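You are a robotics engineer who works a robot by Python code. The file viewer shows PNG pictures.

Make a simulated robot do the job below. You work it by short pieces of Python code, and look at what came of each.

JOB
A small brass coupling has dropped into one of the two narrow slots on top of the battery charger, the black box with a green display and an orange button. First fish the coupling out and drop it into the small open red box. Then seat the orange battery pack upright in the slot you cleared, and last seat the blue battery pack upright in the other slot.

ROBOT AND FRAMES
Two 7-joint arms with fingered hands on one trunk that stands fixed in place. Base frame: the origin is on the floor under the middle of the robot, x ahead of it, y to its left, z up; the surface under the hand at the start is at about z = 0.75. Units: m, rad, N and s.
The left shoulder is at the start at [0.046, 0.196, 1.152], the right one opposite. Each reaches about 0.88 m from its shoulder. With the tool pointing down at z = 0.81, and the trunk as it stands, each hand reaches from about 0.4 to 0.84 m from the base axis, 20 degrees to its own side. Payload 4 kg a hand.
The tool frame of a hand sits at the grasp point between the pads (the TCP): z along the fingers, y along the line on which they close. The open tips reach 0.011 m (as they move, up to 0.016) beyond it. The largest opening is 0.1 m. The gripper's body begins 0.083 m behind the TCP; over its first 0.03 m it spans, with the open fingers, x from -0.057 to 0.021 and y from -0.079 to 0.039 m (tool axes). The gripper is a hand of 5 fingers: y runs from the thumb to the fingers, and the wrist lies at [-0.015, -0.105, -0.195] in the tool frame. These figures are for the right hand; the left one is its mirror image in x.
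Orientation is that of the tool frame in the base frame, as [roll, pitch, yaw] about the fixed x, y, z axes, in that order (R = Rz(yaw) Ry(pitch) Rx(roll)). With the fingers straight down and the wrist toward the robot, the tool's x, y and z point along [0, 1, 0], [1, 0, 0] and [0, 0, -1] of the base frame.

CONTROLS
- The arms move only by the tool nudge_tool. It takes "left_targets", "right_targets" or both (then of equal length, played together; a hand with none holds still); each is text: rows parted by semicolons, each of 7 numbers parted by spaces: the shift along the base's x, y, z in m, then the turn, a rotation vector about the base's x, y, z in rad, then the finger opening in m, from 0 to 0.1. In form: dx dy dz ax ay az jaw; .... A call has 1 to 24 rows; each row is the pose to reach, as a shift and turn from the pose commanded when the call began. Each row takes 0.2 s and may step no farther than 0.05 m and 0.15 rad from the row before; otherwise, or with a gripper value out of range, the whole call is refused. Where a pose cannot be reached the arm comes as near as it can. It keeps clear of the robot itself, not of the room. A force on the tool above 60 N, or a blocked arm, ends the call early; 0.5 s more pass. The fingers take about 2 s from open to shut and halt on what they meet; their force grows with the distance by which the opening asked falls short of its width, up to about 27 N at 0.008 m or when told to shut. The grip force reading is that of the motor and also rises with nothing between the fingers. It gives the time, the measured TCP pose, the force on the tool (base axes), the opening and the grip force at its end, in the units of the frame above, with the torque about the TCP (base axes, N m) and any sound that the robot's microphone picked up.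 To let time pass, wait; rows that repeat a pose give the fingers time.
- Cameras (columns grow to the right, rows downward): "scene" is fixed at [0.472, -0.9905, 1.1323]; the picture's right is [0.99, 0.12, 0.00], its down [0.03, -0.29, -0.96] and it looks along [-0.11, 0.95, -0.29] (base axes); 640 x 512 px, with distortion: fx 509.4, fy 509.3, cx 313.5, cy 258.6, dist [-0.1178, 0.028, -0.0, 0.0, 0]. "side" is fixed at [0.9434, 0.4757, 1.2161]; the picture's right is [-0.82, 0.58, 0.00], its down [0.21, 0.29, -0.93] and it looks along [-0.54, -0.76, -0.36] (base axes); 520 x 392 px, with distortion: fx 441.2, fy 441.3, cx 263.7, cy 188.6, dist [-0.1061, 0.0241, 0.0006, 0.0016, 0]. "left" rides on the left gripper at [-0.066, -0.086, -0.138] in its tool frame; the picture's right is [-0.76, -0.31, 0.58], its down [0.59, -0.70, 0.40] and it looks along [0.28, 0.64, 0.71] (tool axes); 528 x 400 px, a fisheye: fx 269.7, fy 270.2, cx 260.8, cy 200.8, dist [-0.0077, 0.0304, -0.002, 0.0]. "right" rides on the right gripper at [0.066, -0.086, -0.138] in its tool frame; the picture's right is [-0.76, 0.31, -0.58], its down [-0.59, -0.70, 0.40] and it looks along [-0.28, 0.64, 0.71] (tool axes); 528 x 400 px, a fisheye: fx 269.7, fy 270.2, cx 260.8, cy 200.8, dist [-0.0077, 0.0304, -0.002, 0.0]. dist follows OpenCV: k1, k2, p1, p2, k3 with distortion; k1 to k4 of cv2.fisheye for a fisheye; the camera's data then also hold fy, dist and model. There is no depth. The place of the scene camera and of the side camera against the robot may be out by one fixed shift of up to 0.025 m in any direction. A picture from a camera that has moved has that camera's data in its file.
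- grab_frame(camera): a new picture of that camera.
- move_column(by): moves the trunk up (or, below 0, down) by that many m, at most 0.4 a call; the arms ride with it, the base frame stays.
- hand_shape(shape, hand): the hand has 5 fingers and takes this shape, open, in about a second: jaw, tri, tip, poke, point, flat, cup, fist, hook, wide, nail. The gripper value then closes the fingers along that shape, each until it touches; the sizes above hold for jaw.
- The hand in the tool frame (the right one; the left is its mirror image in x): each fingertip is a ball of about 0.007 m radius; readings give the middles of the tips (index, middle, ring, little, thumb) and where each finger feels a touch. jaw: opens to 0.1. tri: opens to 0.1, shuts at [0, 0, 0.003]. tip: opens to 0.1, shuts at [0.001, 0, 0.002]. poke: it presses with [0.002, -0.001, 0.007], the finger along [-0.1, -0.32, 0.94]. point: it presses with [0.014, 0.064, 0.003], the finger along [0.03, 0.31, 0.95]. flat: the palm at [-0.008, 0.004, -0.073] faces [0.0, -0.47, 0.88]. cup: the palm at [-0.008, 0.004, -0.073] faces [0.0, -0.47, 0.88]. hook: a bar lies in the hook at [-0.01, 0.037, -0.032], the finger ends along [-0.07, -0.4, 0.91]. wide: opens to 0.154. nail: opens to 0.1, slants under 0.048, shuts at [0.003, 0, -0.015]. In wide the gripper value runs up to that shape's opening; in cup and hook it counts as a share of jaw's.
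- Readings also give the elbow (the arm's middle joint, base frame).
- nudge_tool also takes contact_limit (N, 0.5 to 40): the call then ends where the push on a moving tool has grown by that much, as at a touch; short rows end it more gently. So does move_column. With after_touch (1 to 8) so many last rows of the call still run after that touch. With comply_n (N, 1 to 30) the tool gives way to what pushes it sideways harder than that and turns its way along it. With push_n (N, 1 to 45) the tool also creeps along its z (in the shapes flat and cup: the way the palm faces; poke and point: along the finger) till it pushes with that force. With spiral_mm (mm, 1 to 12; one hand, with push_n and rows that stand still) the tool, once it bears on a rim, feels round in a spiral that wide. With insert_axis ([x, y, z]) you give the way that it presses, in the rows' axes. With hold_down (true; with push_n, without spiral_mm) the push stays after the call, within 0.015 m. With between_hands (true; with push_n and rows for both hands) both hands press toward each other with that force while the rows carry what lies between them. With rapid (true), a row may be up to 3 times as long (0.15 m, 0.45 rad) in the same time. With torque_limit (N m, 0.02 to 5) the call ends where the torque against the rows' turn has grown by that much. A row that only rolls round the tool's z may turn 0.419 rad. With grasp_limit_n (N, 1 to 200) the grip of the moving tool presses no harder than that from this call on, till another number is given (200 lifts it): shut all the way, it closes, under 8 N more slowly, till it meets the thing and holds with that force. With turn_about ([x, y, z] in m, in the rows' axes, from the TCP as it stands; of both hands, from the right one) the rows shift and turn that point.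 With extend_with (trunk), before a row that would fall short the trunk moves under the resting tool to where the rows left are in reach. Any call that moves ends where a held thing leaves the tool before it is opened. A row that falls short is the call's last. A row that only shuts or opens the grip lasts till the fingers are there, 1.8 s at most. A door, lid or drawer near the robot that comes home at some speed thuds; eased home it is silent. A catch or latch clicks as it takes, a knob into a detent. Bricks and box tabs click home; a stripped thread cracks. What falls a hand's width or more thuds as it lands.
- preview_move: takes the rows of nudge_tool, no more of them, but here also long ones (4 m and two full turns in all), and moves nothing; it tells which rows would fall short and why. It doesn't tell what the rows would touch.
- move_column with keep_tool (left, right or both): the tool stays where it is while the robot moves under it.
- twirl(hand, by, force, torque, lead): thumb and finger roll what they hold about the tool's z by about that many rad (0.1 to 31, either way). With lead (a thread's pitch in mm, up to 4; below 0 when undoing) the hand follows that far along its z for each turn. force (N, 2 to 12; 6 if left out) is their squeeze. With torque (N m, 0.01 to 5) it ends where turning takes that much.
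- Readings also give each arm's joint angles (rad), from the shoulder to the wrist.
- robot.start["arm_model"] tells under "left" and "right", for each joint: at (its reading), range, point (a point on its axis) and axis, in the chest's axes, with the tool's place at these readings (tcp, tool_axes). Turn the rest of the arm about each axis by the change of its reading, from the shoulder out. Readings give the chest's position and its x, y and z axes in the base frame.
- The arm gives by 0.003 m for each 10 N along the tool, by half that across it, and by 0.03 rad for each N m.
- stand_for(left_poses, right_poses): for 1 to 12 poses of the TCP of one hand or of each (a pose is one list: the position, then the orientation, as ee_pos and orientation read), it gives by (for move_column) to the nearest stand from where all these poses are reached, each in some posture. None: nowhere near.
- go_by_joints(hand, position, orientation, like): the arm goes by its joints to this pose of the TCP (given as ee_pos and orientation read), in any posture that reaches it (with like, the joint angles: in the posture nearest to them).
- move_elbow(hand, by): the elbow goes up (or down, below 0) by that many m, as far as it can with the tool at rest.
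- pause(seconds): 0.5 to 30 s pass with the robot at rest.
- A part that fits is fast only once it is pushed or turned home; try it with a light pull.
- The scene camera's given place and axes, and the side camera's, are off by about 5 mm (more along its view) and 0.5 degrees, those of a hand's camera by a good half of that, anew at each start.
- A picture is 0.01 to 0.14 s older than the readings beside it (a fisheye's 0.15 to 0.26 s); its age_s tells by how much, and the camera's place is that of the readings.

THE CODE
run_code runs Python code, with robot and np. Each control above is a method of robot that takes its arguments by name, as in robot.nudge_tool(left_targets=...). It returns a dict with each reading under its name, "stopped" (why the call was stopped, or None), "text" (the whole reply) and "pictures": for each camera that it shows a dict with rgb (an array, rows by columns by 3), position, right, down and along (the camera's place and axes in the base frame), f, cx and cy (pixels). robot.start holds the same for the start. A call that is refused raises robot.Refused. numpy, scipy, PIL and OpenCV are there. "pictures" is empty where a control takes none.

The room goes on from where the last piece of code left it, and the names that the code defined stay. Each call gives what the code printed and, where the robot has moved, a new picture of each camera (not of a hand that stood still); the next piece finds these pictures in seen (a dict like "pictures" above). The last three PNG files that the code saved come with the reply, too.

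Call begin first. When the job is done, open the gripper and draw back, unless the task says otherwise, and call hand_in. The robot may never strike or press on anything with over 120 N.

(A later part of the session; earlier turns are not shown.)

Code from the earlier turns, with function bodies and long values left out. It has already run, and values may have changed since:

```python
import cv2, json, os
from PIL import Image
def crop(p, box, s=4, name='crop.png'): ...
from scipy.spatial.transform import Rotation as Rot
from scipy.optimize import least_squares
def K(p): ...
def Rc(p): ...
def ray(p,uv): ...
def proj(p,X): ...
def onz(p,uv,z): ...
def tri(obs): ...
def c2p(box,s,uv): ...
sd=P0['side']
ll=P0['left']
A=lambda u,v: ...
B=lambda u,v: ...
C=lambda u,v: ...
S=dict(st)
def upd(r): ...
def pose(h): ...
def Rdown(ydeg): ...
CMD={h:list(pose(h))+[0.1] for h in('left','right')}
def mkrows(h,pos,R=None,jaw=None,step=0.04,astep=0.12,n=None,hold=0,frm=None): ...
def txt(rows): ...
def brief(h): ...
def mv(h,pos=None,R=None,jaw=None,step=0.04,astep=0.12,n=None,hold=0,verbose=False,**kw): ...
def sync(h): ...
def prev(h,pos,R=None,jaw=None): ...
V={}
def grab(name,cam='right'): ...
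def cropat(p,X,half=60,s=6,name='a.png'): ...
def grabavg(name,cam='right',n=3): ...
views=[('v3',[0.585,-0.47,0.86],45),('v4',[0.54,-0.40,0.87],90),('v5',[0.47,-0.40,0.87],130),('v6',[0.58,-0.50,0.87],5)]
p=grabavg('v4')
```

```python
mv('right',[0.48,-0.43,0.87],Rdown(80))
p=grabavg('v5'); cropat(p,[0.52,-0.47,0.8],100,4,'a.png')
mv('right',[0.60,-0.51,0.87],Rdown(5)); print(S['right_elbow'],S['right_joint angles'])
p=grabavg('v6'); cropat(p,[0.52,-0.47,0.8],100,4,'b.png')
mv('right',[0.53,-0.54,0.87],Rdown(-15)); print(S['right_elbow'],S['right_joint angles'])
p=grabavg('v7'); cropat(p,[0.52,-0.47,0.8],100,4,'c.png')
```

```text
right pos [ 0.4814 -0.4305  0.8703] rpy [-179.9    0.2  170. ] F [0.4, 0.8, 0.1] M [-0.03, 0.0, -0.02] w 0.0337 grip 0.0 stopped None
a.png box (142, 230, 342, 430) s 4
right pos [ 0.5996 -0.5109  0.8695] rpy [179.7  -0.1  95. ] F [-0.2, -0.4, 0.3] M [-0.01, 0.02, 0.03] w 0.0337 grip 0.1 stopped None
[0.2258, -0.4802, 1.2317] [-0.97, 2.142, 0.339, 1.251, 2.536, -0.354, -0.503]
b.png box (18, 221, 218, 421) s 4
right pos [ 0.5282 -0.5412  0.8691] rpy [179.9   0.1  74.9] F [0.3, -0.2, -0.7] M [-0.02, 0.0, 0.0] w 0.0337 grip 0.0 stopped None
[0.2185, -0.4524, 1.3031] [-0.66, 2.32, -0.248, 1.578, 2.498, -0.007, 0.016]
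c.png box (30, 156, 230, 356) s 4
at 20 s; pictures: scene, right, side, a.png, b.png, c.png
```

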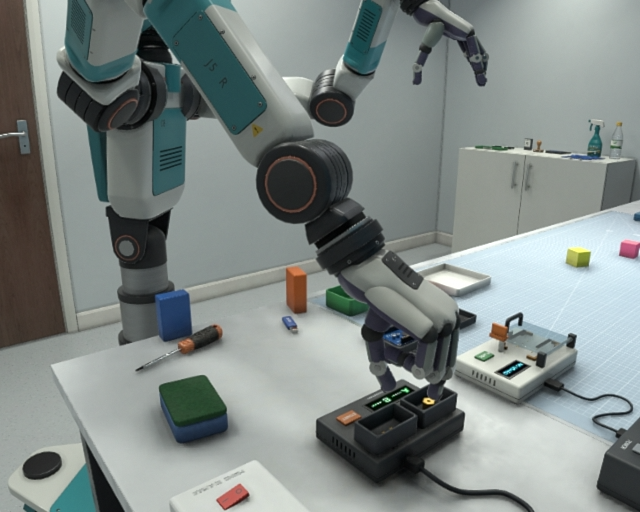

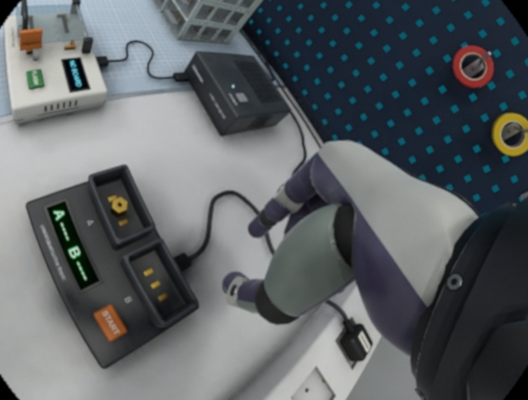

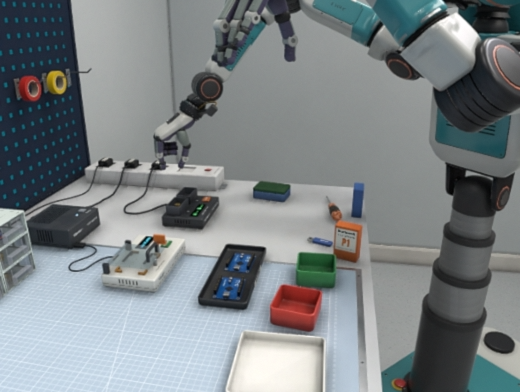

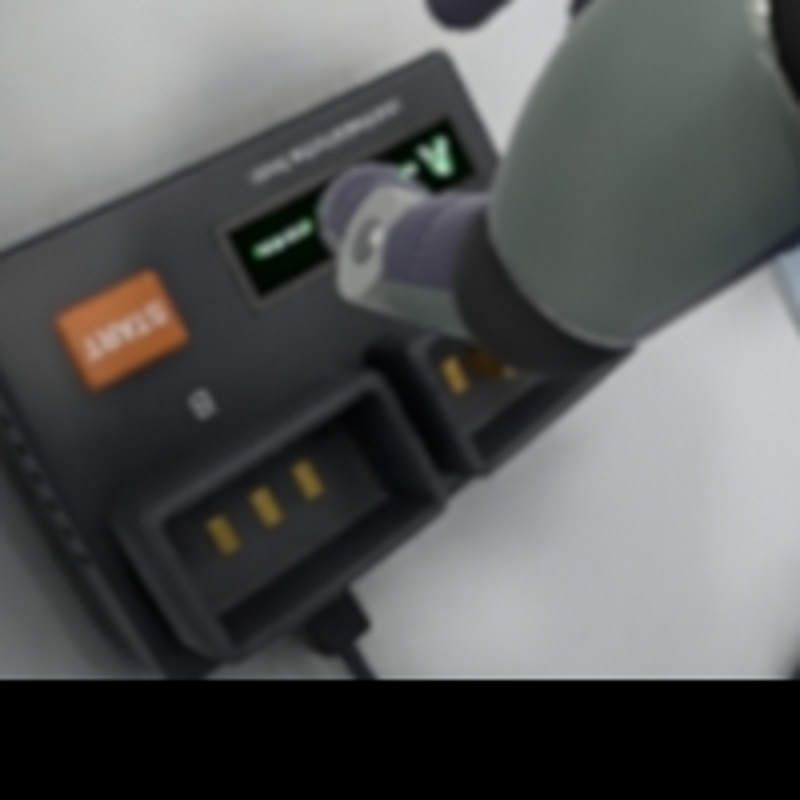

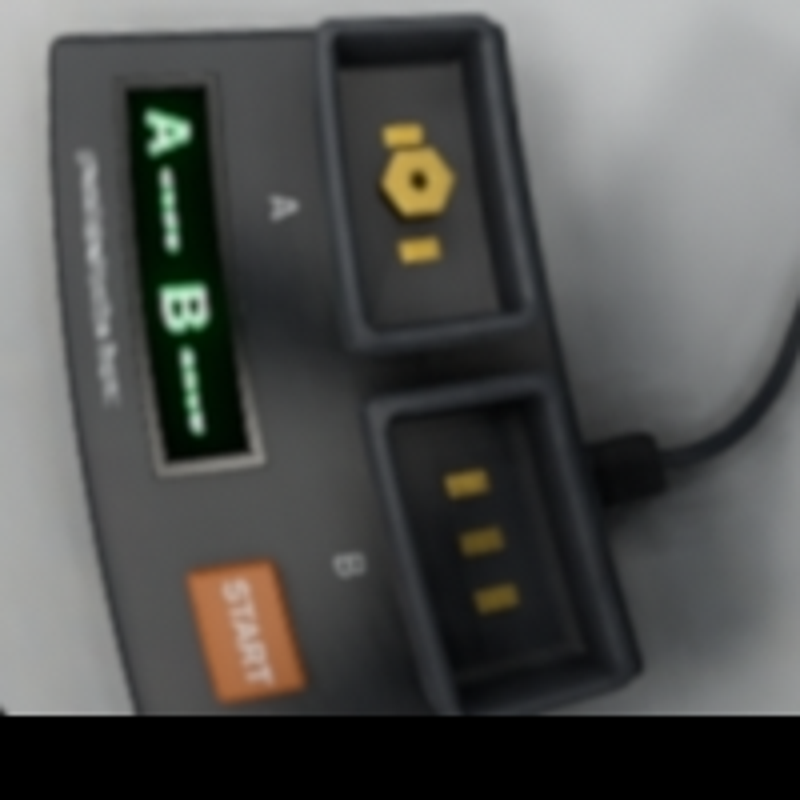

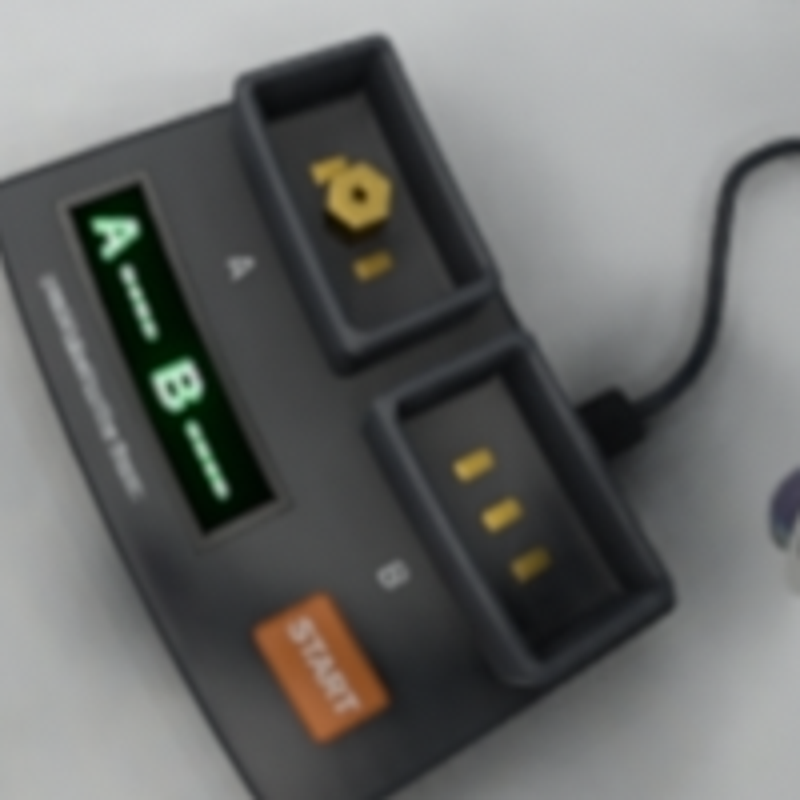

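```python
OB={
'v1':((132,239),6,dict(hole=(514,269),A3=(466,323),B1=(379,523),B2=(355,575),B3=(331,627),LA=(379,216),LB=(235,512),btn=(118,496))),
'v2':((96,215),5,dict(hole=(574,290),A3=(520,353),B1=(417,579),B2=(388,637),B3=(361,698),LA=(425,233),LB=(251,566),btn=(112,542))),
'v3':((37,235),4,dict(hole=(532,244),A3=(489,298),B1=(387,504),B2=(361,555),B3=(336,610),LA=(402,184),LB=(236,489),btn=(108,465))),
'v4':((64,240),4,dict(hole=(578,397),A3=(507,414),B1=(302,484),B2=(245,502),B3=(189,518),LA=(509,284),LB=(202,372),btn=(128,269))),
'v5':((142,230),4,dict(A3=(455,374),B1=(308,480),B2=(265,507),B3=(222,535),LB=(202,404),btn=(122,330))),
'v6':((18,221),4,dict(hole=(418,180),A3=(419,250),B1=(466,483),B2=(481,541),B3=(496,598),LA=(283,208),LB=(348,565),btn=(246,631))),
'v7':((30,156),4,dict(hole=(359,195),A3=(372,265),B1=(473,465),B2=(502,514),B3=(530,565),LA=(240,267),LB=(392,575),btn=(321,668))),
}
obs=[(v,k,np.array(c2p(b,s,uv))) for v,(b,s,d) in OB.items() for k,uv in d.items()]
for v in OB:
    p=V[v]; t,R=p['tool']; print(v, R.inv().apply(p['position']-t), R.inv().apply(p['along']))
def corr(p,m):
    q=dict(p); R=Rc(p); q['position']=p['position']+R@m[:3]; R2=R@Rot.from_rotvec(m[3:6]).as_matrix()
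    q['right'],q['down'],q['along']=R2.T; return q
names=sorted({k for _,k,_ in obs})
X0={k:tri([(V[v],uv) for v,kk,uv in obs if kk==k]) for k in names}
for k in names: print(k,X0[k])
def res(x):
    m=x[:6]; P=x[6:].reshape(-1,3); cs={v:corr(V[v],m) for v in OB}
    r=[(proj(cs[v],P[names.index(k)])[0]-uv)/0.4 for v,k,uv in obs]
    return np.r_[np.concatenate(r),m[:3]/0.003,m[3:]/0.005]
x0=np.r_[np.zeros(6),np.concatenate([X0[k][0] for k in names])]
sol=least_squares(res,x0,x_scale=0.001)
print('rms px before',np.sqrt(np.mean(res(x0)[:-6]**2))*0.4,'after',np.sqrt(np.mean(sol.fun[:-6]**2))*0.4)
MR=sol.x[:6]; print('mount',MR); cov=np.linalg.inv(sol.jac.T@sol.jac); sdv=np.sqrt(np.diag(cov)); print(sdv[:6])
for i,k in enumerate(names): print(k,sol.x[6+3*i:9+3*i],sdv[6+3*i:9+3*i])
for v in OB: print(v,np.round(np.mean([sol.fun[2*i:2*i+2]*0.4 for i,o in enumerate(obs) if o[0]==v],0),2))
```

```text
v1 [ 0.0675 -0.0841 -0.1374] [-0.283   0.6433  0.7113]
v2 [ 0.0665 -0.0874 -0.1379] [-0.2814  0.6415  0.7136]
v3 [ 0.0687 -0.0858 -0.1371] [-0.281   0.6427  0.7127]
v4 [ 0.0674 -0.0873 -0.1374] [-0.2828  0.641   0.7136]
v5 [ 0.0673 -0.0861 -0.1388] [-0.2835  0.6423  0.7122]
v6 [ 0.0666 -0.0876 -0.1374] [-0.2833  0.6401  0.7142]
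v7 [ 0.0672 -0.0864 -0.1376] [-0.2864  0.6411  0.712 ]
A3 (array([ 0.5505, -0.4563,  0.7726]), array([0.0021, 0.0005, 0.0016, 0.0028, 0.0012, 0.001 , 0.0039]))
B1 (array([ 0.5159, -0.4915,  0.7732]), array([0.002 , 0.0005, 0.0016, 0.0023, 0.0005, 0.0007, 0.0036]))
B2 (array([ 0.5074, -0.5003,  0.7724]), array([0.0021, 0.0004, 0.0016, 0.0025, 0.0006, 0.0009, 0.0039]))
B3 (array([ 0.4986, -0.5091,  0.7727]), array([0.0023, 0.0005, 0.0015, 0.0023, 0.0006, 0.0008, 0.0036]))
LA (array([ 0.5401, -0.4283,  0.7668]), array([0.0019, 0.0001, 0.0019, 0.0021, 0.001 , 0.0039]))
LB (array([ 0.4877, -0.4809,  0.7696]), array([0.0022, 0.0006, 0.0016, 0.0023, 0.0008, 0.0008, 0.0038]))
btn (array([ 0.4645, -0.4708,  0.7713]), array([0.0019, 0.0004, 0.0016, 0.0023, 0.0009, 0.0008, 0.0035]))
hole (array([ 0.5603, -0.4478,  0.783 ]), array([0.0019, 0.0001, 0.0018, 0.0019, 0.0008, 0.0039]))
rms px before 1.591262049634857 after 0.7795143676755435
mount [-0.0038  0.0015  0.0033 -0.011   0.0188 -0.0044]
[0.0018 0.0013 0.0021 0.0015 0.0016 0.0022]
A3 [ 0.549  -0.4598  0.7787] [0.0004 0.0002 0.0031]
B1 [ 0.5158 -0.4933  0.7777] [0.0002 0.0002 0.0031]
B2 [ 0.5075 -0.5019  0.7764] [0.0002 0.0002 0.0031]
B3 [ 0.499  -0.5103  0.7765] [0.0002 0.0002 0.0031]
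LA [ 0.5387 -0.4331  0.7747] [0.0004 0.0002 0.0033]
LB [ 0.4887 -0.4829  0.7735] [0.0002 0.0002 0.0031]
btn [ 0.4663 -0.4729  0.7744] [0.0002 0.0001 0.0031]
hole [ 0.5577 -0.4515  0.7901] [0.0005 0.0002 0.0033]
v1 [0.14 0.22]
v2 [ 0.3  -0.67]
v3 [1.  1.4]
v4 [-0.76 -1.15]
v5 [0.27 0.73]
v6 [-0.46 -1.04]
v7 [-0.38  0.71]
at 20 s; pictures: none, as the robot has not moved
```

```python
cm={'v1':([0.50,-0.44,0.96],45),'v2':([0.547,-0.45,0.88],45),'v3':([0.595,-0.44,0.865],45),'v4':([0.53,-0.40,0.87],90),'v5':([0.48,-0.43,0.87],80),'v6':([0.60,-0.51,0.87],5),'v7':([0.53,-0.54,0.87],-15)}
for v in OB: print(v,'meas-cmd',V[v]['tool'][0]-cm[v][0],(V[v]['tool'][1]*Rdown(cm[v][1]).inv()).as_rotvec())
tm=np.mean([V[v]['tool'][1].inv().apply(V[v]['position']-V[v]['tool'][0]) for v in list(OB)[1:]],0)
Rm=Rot.from_matrix([V[v]['tool'][1].inv().as_matrix()@Rc(V[v]) for v in list(OB)[1:]]).mean()
print(tm,Rm.as_matrix().T)
def fromtool(p,t,R):
    q=dict(p); q['position']=np.array(t)+R.apply(tm); q['right'],q['down'],q['along']=(R*Rm).as_matrix().T; return q
src={'given':{v:V[v] for v in OB},'meas':{v:fromtool(V[v],*V[v]['tool']) for v in OB},'cmd':{v:fromtool(V[v],cm[v][0],Rdown(cm[v][1])) for v in OB}}
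vs=list(OB)
def fit(W,sp=None,sr=None):
    nv=len(vs)
    def res(x):
        m=x[:6]; P=x[6:6+3*len(names)].reshape(-1,3); E=x[6+3*len(names):].reshape(-1,6)
        cs={v:corr(W[v],m+(E[i] if sp else 0)) for i,v in enumerate(vs)}
        r=[(proj(cs[v],P[names.index(k)])[0]-uv)/0.25 for v,k,uv in obs]
        return np.r_[np.concatenate(r),m[:3]/0.003,m[3:]/0.005,(E/np.r_[[sp]*3,[sr]*3]).ravel() if sp else []]
    s=least_squares(res,np.r_[x0,np.zeros(6*nv if sp else 0)],x_scale=0.001)
    print('rms',np.sqrt(np.mean(s.fun[:2*len(obs)]**2))*0.25,'cost',s.cost,'mount',s.x[:6])
    return s
for k,W in src.items():
    print(k); s=fit(W); s=fit(W,0.0007,0.002)
    print({n:np.round(s.x[6+3*i:9+3*i],4) for i,n in enumerate(names)})
```

```text
v1 meas-cmd [-0.0012  0.     -0.0013] [-0.0018  0.0032  0.0008]
v2 meas-cmd [ 0.0009  0.0011 -0.0009] [-0.0018  0.0004  0.0008]
v3 meas-cmd [0.0021 0.0001 0.0006] [-0.0018  0.0004  0.0008]
v4 meas-cmd [0.0013 0.0007 0.0009] [ 0.0016  0.003  -0.0006]
v5 meas-cmd [-0.0012 -0.0011 -0.0008] [-0.0031 -0.0025 -0.0001]
v6 meas-cmd [-0.0004 -0.001  -0.0005] [ 0.0025 -0.0054 -0.0001]
v7 meas-cmd [ 0.      0.0012 -0.0013] [-0.0018  0.0011  0.001 ]
[ 0.0673 -0.0868 -0.1377] [[-0.7569  0.3072 -0.5769]
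 [-0.5891 -0.703   0.3985]
 [-0.2831  0.6415  0.713 ]]
given
rms 0.7699303374099731 cost 532.1277185269029 mount [-0.0084  0.0042  0.0085 -0.0114  0.0197 -0.0056]
rms 0.12157551398039927 cost 21.2930651092634 mount [ 0.0012  0.0013  0.0005 -0.0042  0.0053 -0.0007]
{'A3': array([ 0.5497, -0.4592,  0.7792]), 'B1': array([ 0.5159, -0.4933,  0.7794]), 'B2': array([ 0.5076, -0.5019,  0.7783]), 'B3': array([ 0.499 , -0.5105,  0.7786]), 'LA': array([ 0.5388, -0.432 ,  0.7758]), 'LB': array([ 0.4884, -0.4828,  0.7759]), 'btn': array([ 0.4658, -0.4729,  0.7774]), 'hole': array([ 0.5583, -0.4508,  0.7913])}
meas
rms 0.5230495447540883 cost 277.0372230797115 mount [-0.0009  0.0046 -0.0061  0.0123  0.0387  0.015 ]
rms 0.11859320865310058 cost 21.319122871486467 mount [ 0.0011  0.0015  0.0001 -0.      0.0072 -0.0007]
{'A3': array([ 0.5512, -0.4588,  0.7765]), 'B1': array([ 0.5169, -0.4934,  0.7769]), 'B2': array([ 0.5085, -0.5021,  0.776 ]), 'B3': array([ 0.4998, -0.5107,  0.7762]), 'LA': array([ 0.5401, -0.4313,  0.7732]), 'LB': array([ 0.4891, -0.4828,  0.7734]), 'btn': array([ 0.4661, -0.4729,  0.7751]), 'hole': array([ 0.5599, -0.4503,  0.7888])}
cmd
rms 0.828457141923737 cost 602.3718829611356 mount [ 0.0015  0.0045 -0.0013  0.005   0.018   0.0073]
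rms 0.1251581700472667 cost 25.950013255811196 mount [ 0.0018  0.0014  0.0007 -0.003   0.0045 -0.0029]
{'A3': array([ 0.5495, -0.4596,  0.7807]), 'B1': array([ 0.5159, -0.4936,  0.7812]), 'B2': array([ 0.5076, -0.5022,  0.7803]), 'B3': array([ 0.499 , -0.5107,  0.7806]), 'LA': array([ 0.5386, -0.4326,  0.7776]), 'LB': array([ 0.4884, -0.4833,  0.7778]), 'btn': array([ 0.4659, -0.4735,  0.7794]), 'hole': array([ 0.5581, -0.4512,  0.7929])}
at 20 s; pictures: none, as the robot has not moved
```

```python
# joint fit using both pose sources (averaged)
def avgcam(v):
    a=V[v]; b=fromtool(a,*a['tool'])
    q=dict(a); q['position']=(a['position']+b['position'])/2
    q['right'],q['down'],q['along']=Rot.from_matrix([Rc(a),Rc(b)]).mean().as_matrix().T; return q
W={v:avgcam(v) for v in vs}; W['v1']=V['v1']
s=fit(W,0.0006,0.002); MR=s.x[:6]
FP={n:s.x[6+3*i:9+3*i] for i,n in enumerate(names)}; print(FP)
E=s.x[6+3*len(names):].reshape(-1,6); print(E)
CW={v:corr(W[v],MR+E[i]) for i,v in enumerate(vs)}
hd=np.arctan2(*(FP['A3']-FP['B3'])[[1,0]]); print(np.degrees(hd))
eu=np.array([np.cos(hd),np.sin(hd),0]); ev=np.array([-np.sin(hd),np.cos(hd),0]); ez=np.array([0,0,1.])
cA=FP['A3']+0.012*eu; cB=FP['B2'].copy(); print(cA,cB,(cA-cB)@eu)
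from PIL import ImageDraw
def ortho(p,c,e1,e2,h1,h2,ppm=8,gain=1.0,gam=0.7,grid=0.01):
    a=np.arange(-h1,h1,0.001/ppm); b=np.arange(h2,-h2,-0.001/ppm)
    X=np.array(c)+a[None,:,None]*e1+b[:,None,None]*e2
    u=proj(p,X.reshape(-1,3)).reshape(len(b),len(a),2).astype(np.float32)
    im=cv2.remap(p['rgb'],u[...,0],u[...,1],cv2.INTER_CUBIC)
    im=(np.clip((im/255.*gain),0,1)**gam*255).astype(np.uint8)
    I=Image.fromarray(im); d=ImageDraw.Draw(I)
    if grid:
        for g in np.arange(-30,31)*grid:
            for g2 in np.arange(-30,31)*grid:
                x=(g+h1)*1000*ppm; y=(h2-g2)*1000*ppm
                k=5 if abs(g)+abs(g2)<1e-9 else 2
                d.line([(x-k,y),(x+k,y)],fill=(255,0,0)); d.line([(x,y-k),(x,y+k)],fill=(255,0,0))
    return np.array(I)
def tile(ims,nc,name):
    while len(ims)%nc: ims.append(np.zeros_like(ims[0]))
    Image.fromarray(np.vstack([np.hstack(ims[i:i+nc]) for i in range(0,len(ims),nc)])).save(name)
for z,nm in((0.798,'a.png'),(0.803,'b.png')):
    tile([ortho(CW[v],[cA[0],cA[1],z],eu,ev,0.04,0.025,7,1.6) for v in('v1','v2','v3','v4','v6','v7')],2,nm)
tile([ortho(CW[v],FP['hole'],eu,ev,0.015,0.015,14,1.0,grid=0.005) for v in('v1','v2','v3','v4','v6','v7')],3,'c.png')
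```

```text
rms 0.12093009095865474 cost 19.285877876621303 mount [ 0.0013  0.0011  0.0006 -0.0051  0.0062 -0.0003]
{'A3': array([ 0.5503, -0.4592,  0.7785]), 'B1': array([ 0.5164, -0.4933,  0.7789]), 'B2': array([ 0.508 , -0.502 ,  0.7779]), 'B3': array([ 0.4994, -0.5105,  0.7781]), 'LA': array([ 0.5394, -0.4319,  0.7751]), 'LB': array([ 0.4888, -0.4828,  0.7753]), 'btn': array([ 0.4661, -0.4729,  0.7769]), 'hole': array([ 0.559 , -0.4507,  0.7906])}
[[ 0.0005  0.0003 -0.0002 -0.0013  0.0015 -0.0012]
 [ 0.0001 -0.0001  0.0001  0.      0.0006  0.0004]
 [ 0.0002 -0.0003  0.0001  0.0004  0.0007  0.0004]
 [-0.0004 -0.0006 -0.0003  0.0014 -0.0011  0.0004]
 [ 0.0001  0.0005  0.0003 -0.0015  0.0004  0.0007]
 [-0.0003 -0.0004  0.0001  0.0014 -0.0009  0.0002]
 [-0.0001  0.0006 -0.     -0.0012 -0.0001 -0.0009]]
45.260845954851014
[ 0.5587 -0.4506  0.7785] [ 0.508  -0.502   0.7779] 0.07216730378854813
at 20 s; pictures: a.png, b.png, c.png
```

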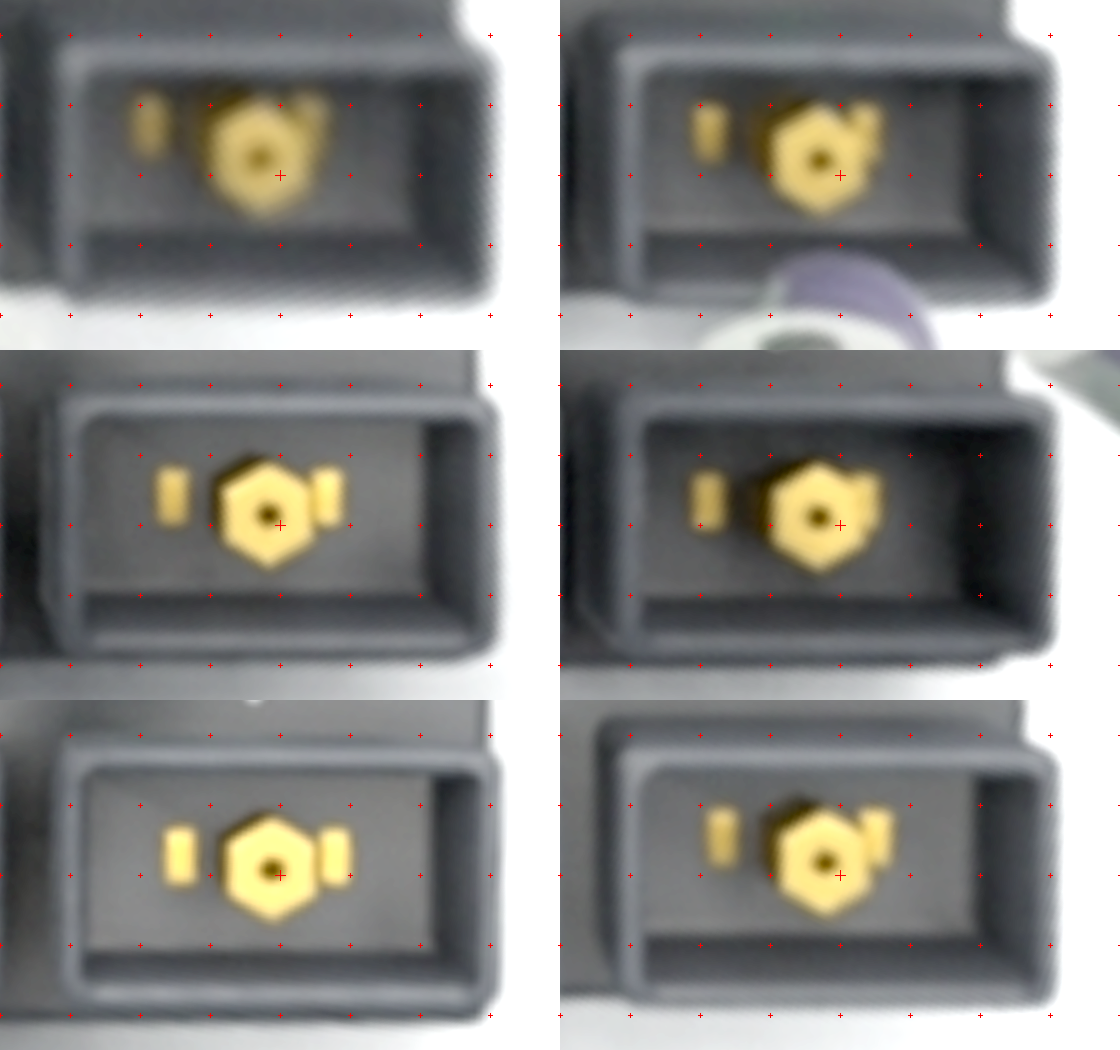

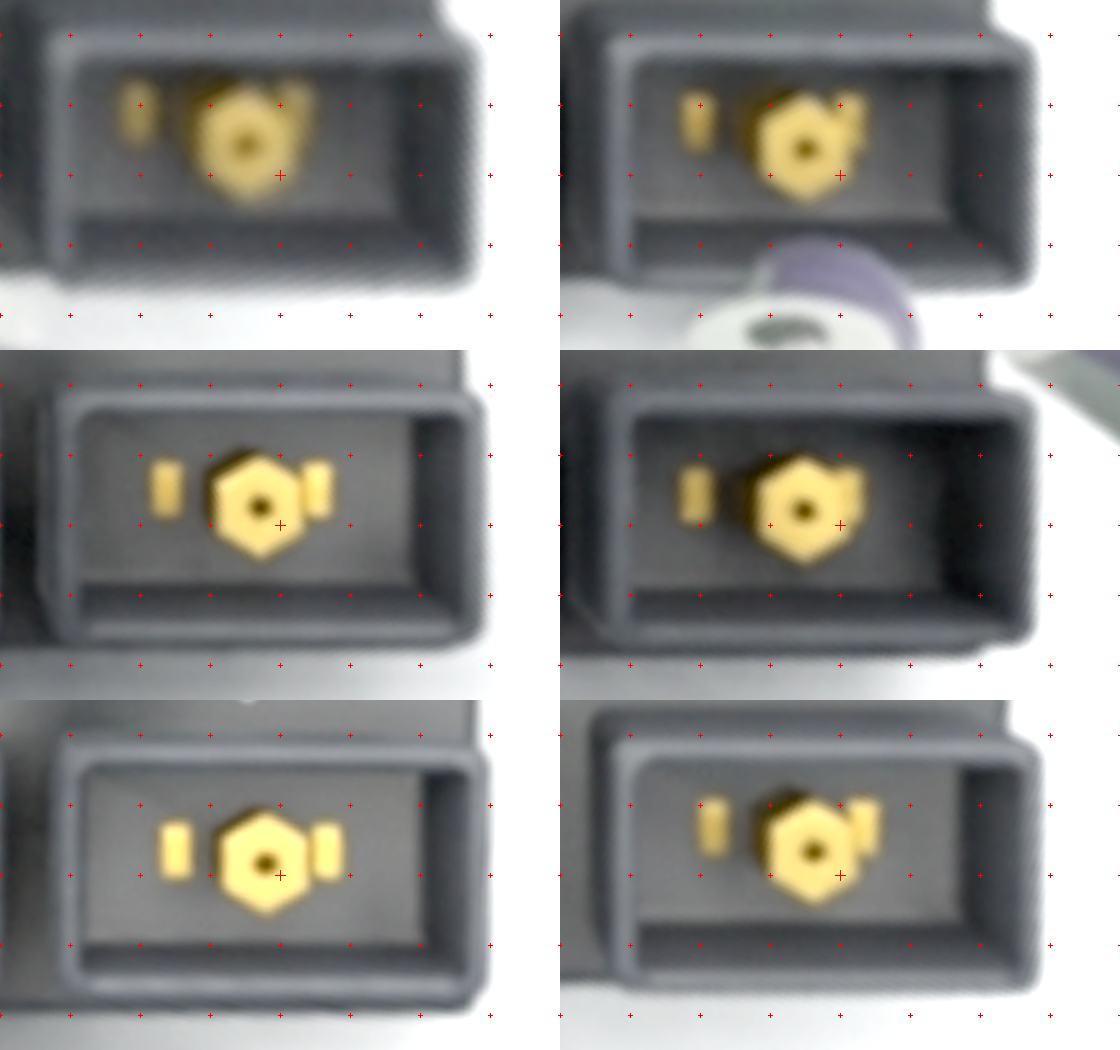

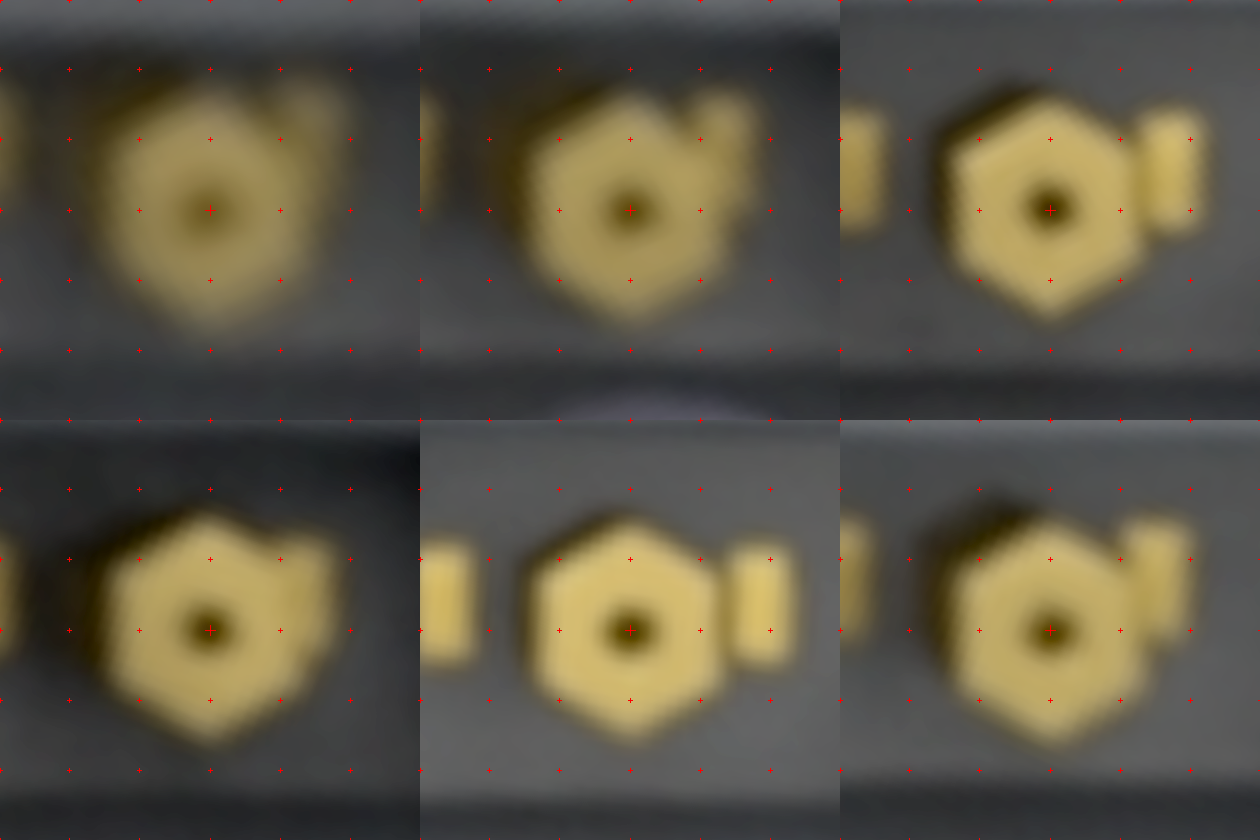

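```python
mv('right',[0.50,-0.60,0.92],Rdown(7),jaw=0.02,hold=6)
p=grabavg('prof','scene'); print(S['right_width'],S['right_fingertips'])
t,R=pose('right'); tips=t+R.apply(np.array(S['right_fingertips']))
print(proj(p,tips))
box=cropat(p,t+[0,0,0.03],60,8,'a.png')
Image.fromarray(ortho(p,t,R.apply([0,1,0]),ez,0.06,0.06,8,1.3)).save('b.png')
q=grabavg('prof_r'); crop(q,(200,170,340,330),6,'c.png'); print(proj(q,tips),proj(corr(q,MR),tips))
```

```text
right pos [ 0.499  -0.5987  0.9187] rpy [179.9   0.   96.8] F [0.1, 0.1, 0.5] M [0.01, 0.01, 0.0] w 0.0252 grip 0.0 stopped None
0.0252 [[-0.0001, 0.0161, 0.0031], [-0.0092, -0.0119, -0.0318], [-0.0228, -0.017, -0.04], [-0.0335, -0.0155, -0.0482], [-0.0002, -0.0183, 0.0029]]
[[417.0569 370.1197]
 [388.0477 338.1573]
 [384.6558 336.2602]
 [389.1178 332.4741]
 [377.1162 370.6072]]
a.png box (341, 275, 461, 395) s 8
[[263.2072 232.9428]
 [297.1416 261.1945]
 [322.3647 277.2641]
 [346.1816 280.3121]
 [247.0014 275.3382]] [[259.6863 230.1339]
 [293.3571 258.2286]
 [318.7394 274.4268]
 [342.7508 277.5486]
 [243.2338 272.5785]]
at 24 s; pictures: scene, right, side, a.png, b.png, c.png
```

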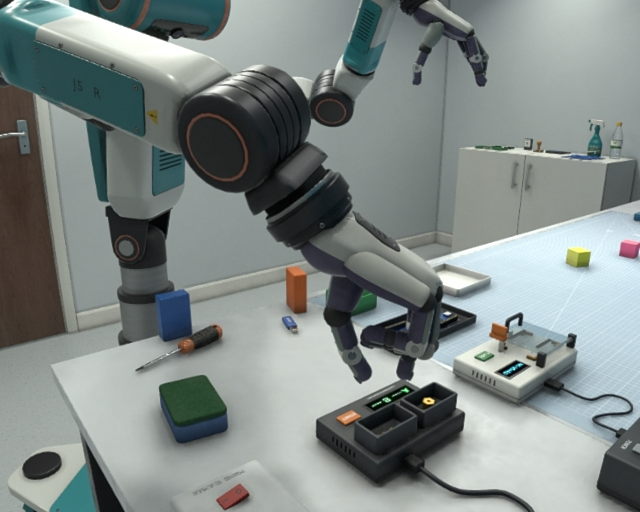

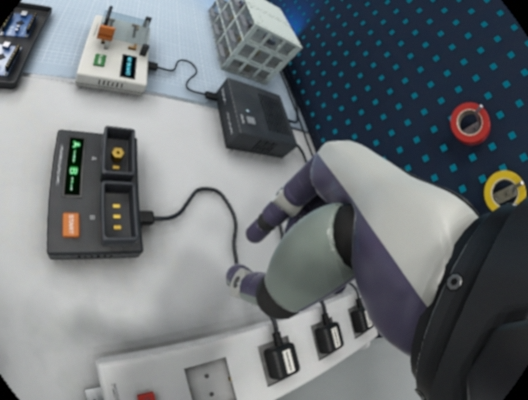

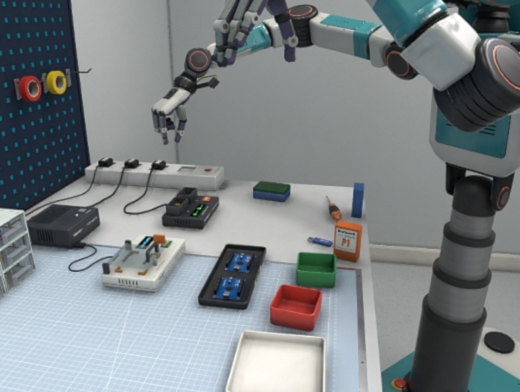

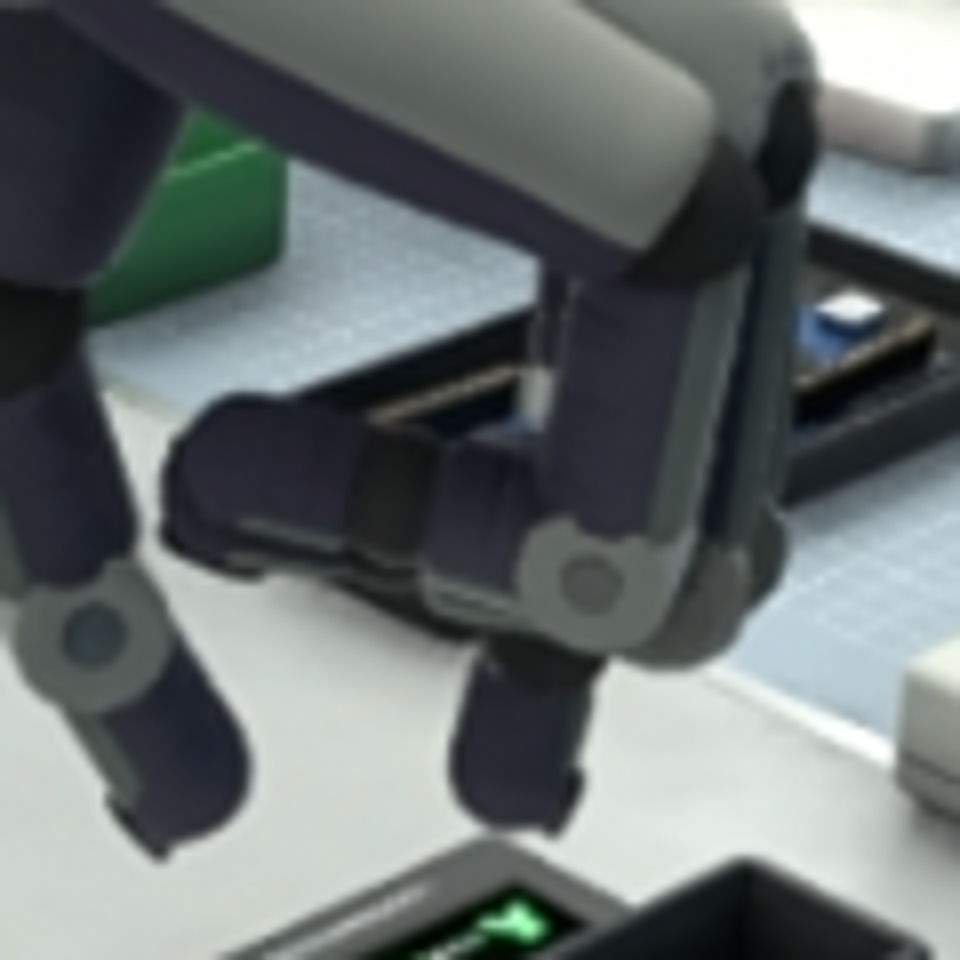

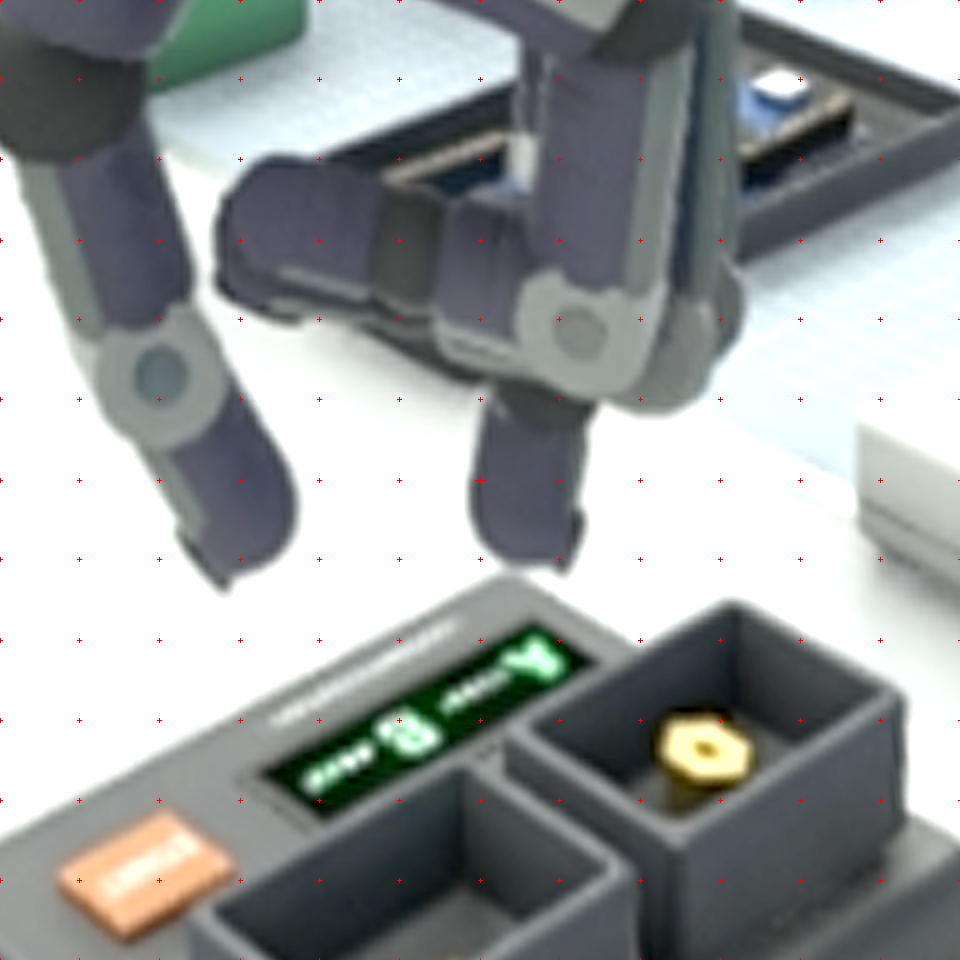

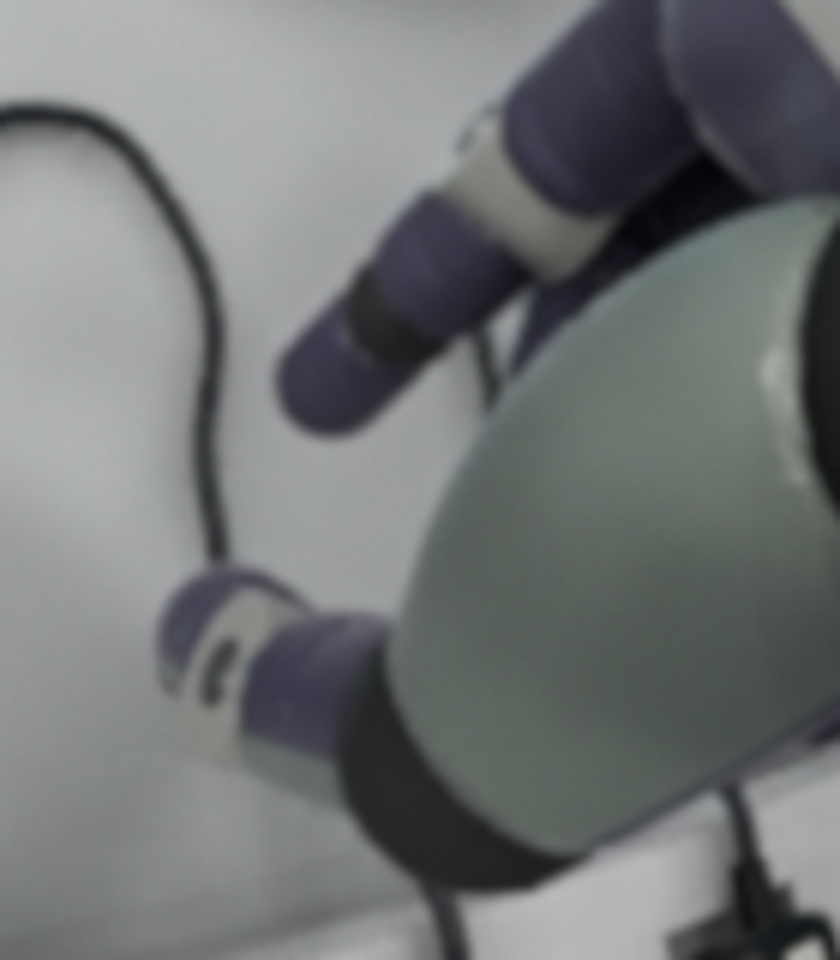

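```python
HD=np.degrees(hd)
def loc(X,c=cA): d=np.array(X)-c; return np.array([d@eu,d@ev,np.array(X)[2]])
def cam(p,h='right'):
    b=fromtool(p,*p['tool']); q=dict(p); q['position']=(p['position']+b['position'])/2
    q['right'],q['down'],q['along']=Rot.from_matrix([Rc(p),Rc(b)]).mean().as_matrix().T
    return corr(q,MR)
mv('right',[cB[0],cB[1],0.87],Rdown(HD),jaw=0.006)
mv('right',[cB[0],cB[1],0.825],step=0.015,hold=3)
p=grabavg('hB'); print(S['text'][S['text'].find('right_ee'):])
print(loc(pose('right')[0],cB))
cropat(p,[cB[0],cB[1],0.80],70,6,'a.png')
q=grabavg('hBs','scene'); cropat(q,[cB[0],cB[1],0.81],60,8,'b.png')
```

```text
right pos [ 0.5055 -0.5025  0.8694] rpy [179.9  -0.2 135.6] F [0.8, -0.7, -0.4] M [0.0, -0.02, 0.03] w 0.0182 grip 0.1 stopped None
right pos [ 0.5076 -0.5001  0.8238] rpy [179.7  -0.1 135.4] F [-0.5, 0.2, 0.7] M [-0.01, -0.02, 0.02] w 0.0182 grip 0.0 stopped None
right_ee_pos: [0.5074, -0.5002, 0.824]
right_orientation: [3.137, -0.001, 2.364]
right_ft_force: [0.3, -0.2, -0.1]
right_mean force: [0.04, -0.07, 0.03]
right_moment: [-0.04, -0.02, 0.01]
right_width: 0.0182
right_finger_force: 0.0
right_shape: tip
right_fingertips: [[0.0025, 0.0117, 0.0022], [-0.0092, -0.0103, -0.0318], [-0.0226, -0.0172, -0.0407], [-0.033, -0.0148, -0.0501], [0.0005, -0.0103, 0.003]]
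right_joint angles: [-1.108, 1.909, 0.572, 1.239, 2.724, -0.778, -1.461]
right_elbow: [0.1726, -0.5136, 1.1739]
trunk travel left (down, up): [-0.354, 0.393]
chest position: [0.027, 0.0, 1.1534]
chest axes: [[0.9962, -0.0002, -0.0866], [0.0002, 1.0, 0.0002], [0.0866, -0.0002, 0.9962]]
[0.0008 0.0017 0.824 ]
a.png box (170, 195, 310, 335) s 6
b.png box (337, 353, 457, 473) s 8
at 32 s; pictures: scene, right, side, a.png, b.png
```

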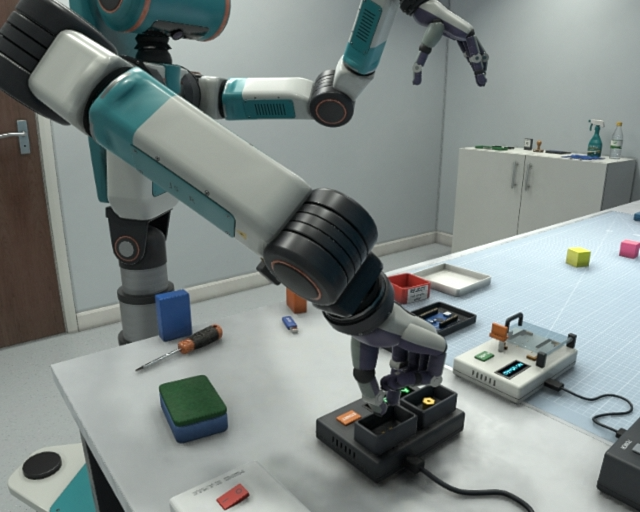

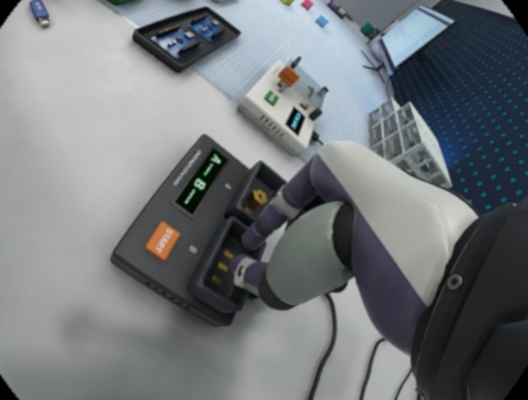

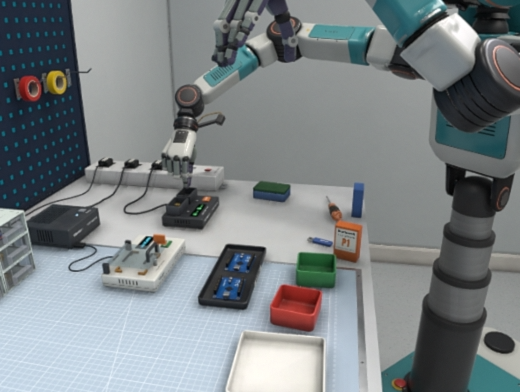

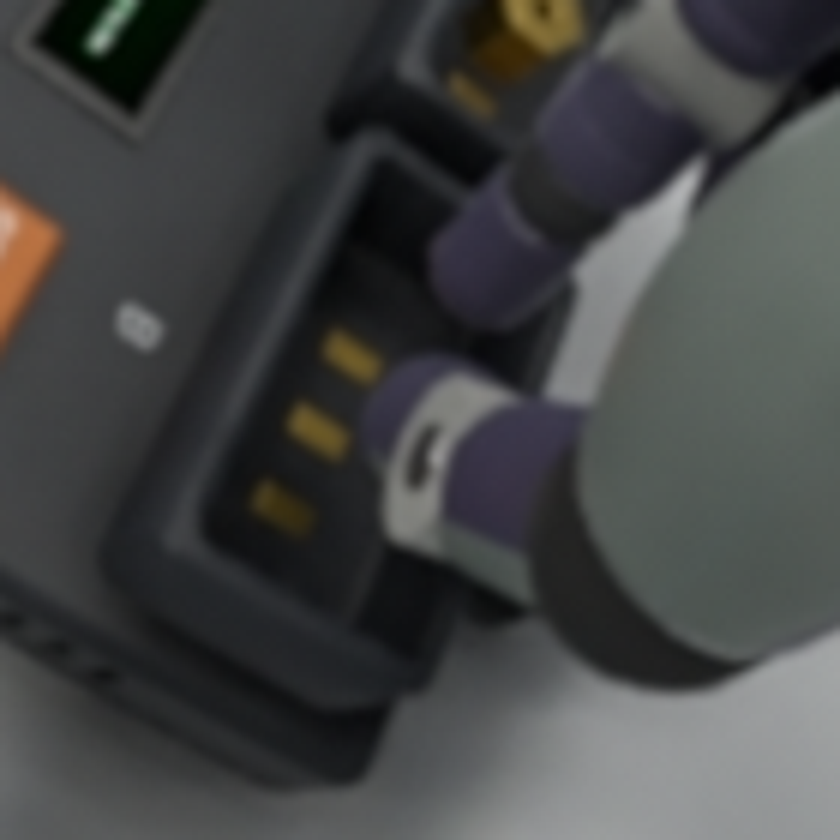

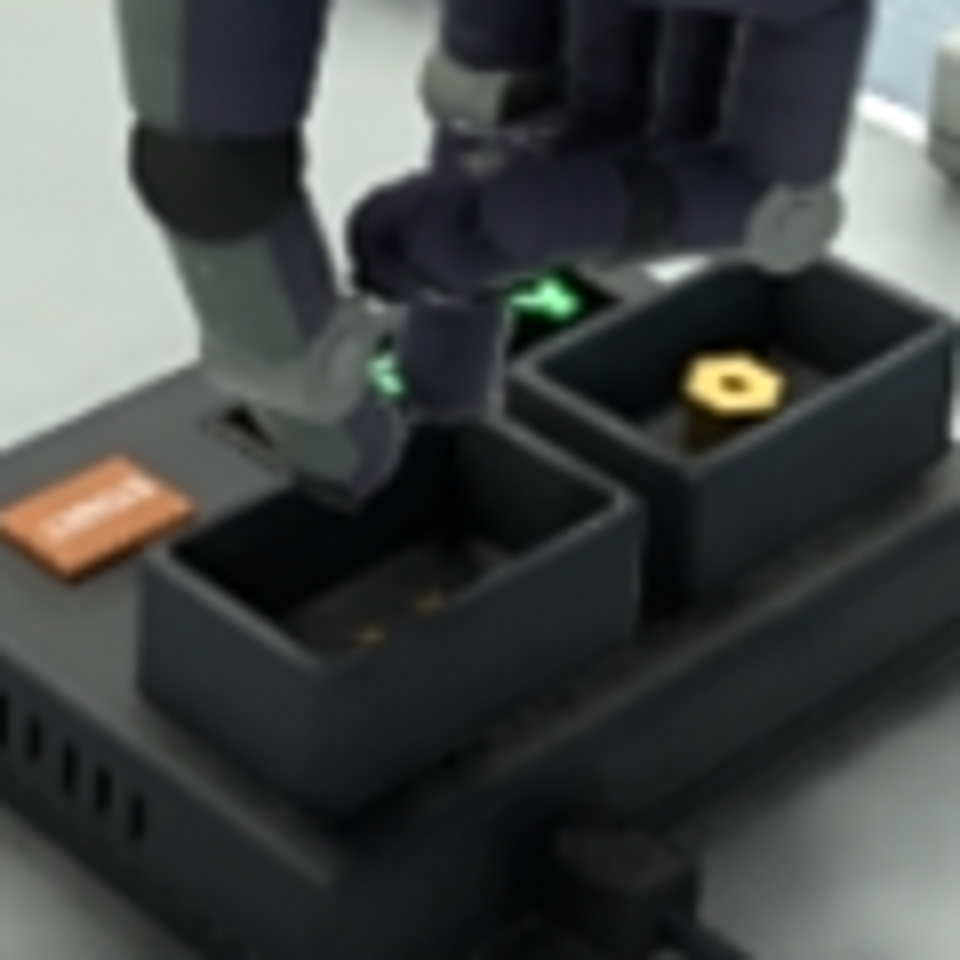

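```python
def rt(h='right'):
    t=S['text']; print('\n'.join(l for l in t.split('\n') if not l.startswith(('left_' if h=='right' else 'right_','chest','trunk'))))
r=mv('right',CMD['right'][0]*[1,1,0]+[0,0,0.784],step=0.003,contact_limit=2.0)
rt()
p=grabavg('tB'); rt()
cropat(p,[cB[0],cB[1],0.80],70,6,'a.png')
q=grabavg('tBs','scene'); cropat(q,[cB[0],cB[1],0.81],60,8,'b.png')
```

```text
right pos [ 0.5073 -0.5018  0.8034] rpy [-180.     0.2  135.5] F [0.8, -0.4, 0.5] M [0.01, 0.04, 0.02] w 0.0182 grip 0.0 stopped None
time_s: 35.6
right_ee_pos: [0.5073, -0.5018, 0.8034]
right_orientation: [-3.141, 0.003, 2.365]
right_ft_force: [0.8, -0.4, 0.5]
right_moment: [0.01, 0.04, 0.02]
right_width: 0.0182
right_finger_force: 0.0
right_shape: tip
right_fingertips: [[0.0025, 0.0117, 0.0022], [-0.0092, -0.0103, -0.0318], [-0.0226, -0.0172, -0.0407], [-0.033, -0.0148, -0.0501], [0.0005, -0.0103, 0.003]]
right_joint angles: [-1.154, 1.948, 0.529, 1.211, 2.84, -0.74, -1.555]
right_elbow: [0.1861, -0.512, 1.1733]
right hand out of reach, approached as far as the arm can: row 8 (row 8: joint 1, 5 at its end (1 is at the shoulder); short by 0.004 m and 0.0 rad)
right joints allow a turn about the tool's z of: [1.222, 0.0]
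time_s: 36.5
right_ee_pos: [0.5072, -0.5017, 0.8034]
right_orientation: [-3.14, 0.003, 2.365]
right_ft_force: [-0.3, 0.3, -0.7]
right_mean force: [0.1, -0.14, -0.44]
right_moment: [0.02, 0.0, -0.03]
right_width: 0.0182
right_finger_force: 0.0
right_shape: tip
right_fingertips: [[0.0025, 0.0117, 0.0022], [-0.0092, -0.0103, -0.0318], [-0.0226, -0.0172, -0.0407], [-0.033, -0.0148, -0.0501], [0.0005, -0.0103, 0.003]]
right_joint angles: [-1.154, 1.95, 0.529, 1.211, 2.84, -0.742, -1.555]
right_elbow: [0.1861, -0.512, 1.1733]
a.png box (186, 185, 326, 325) s 6
b.png box (337, 353, 457, 473) s 8
at 40 s; pictures: scene, right, side, a.png, b.png
```

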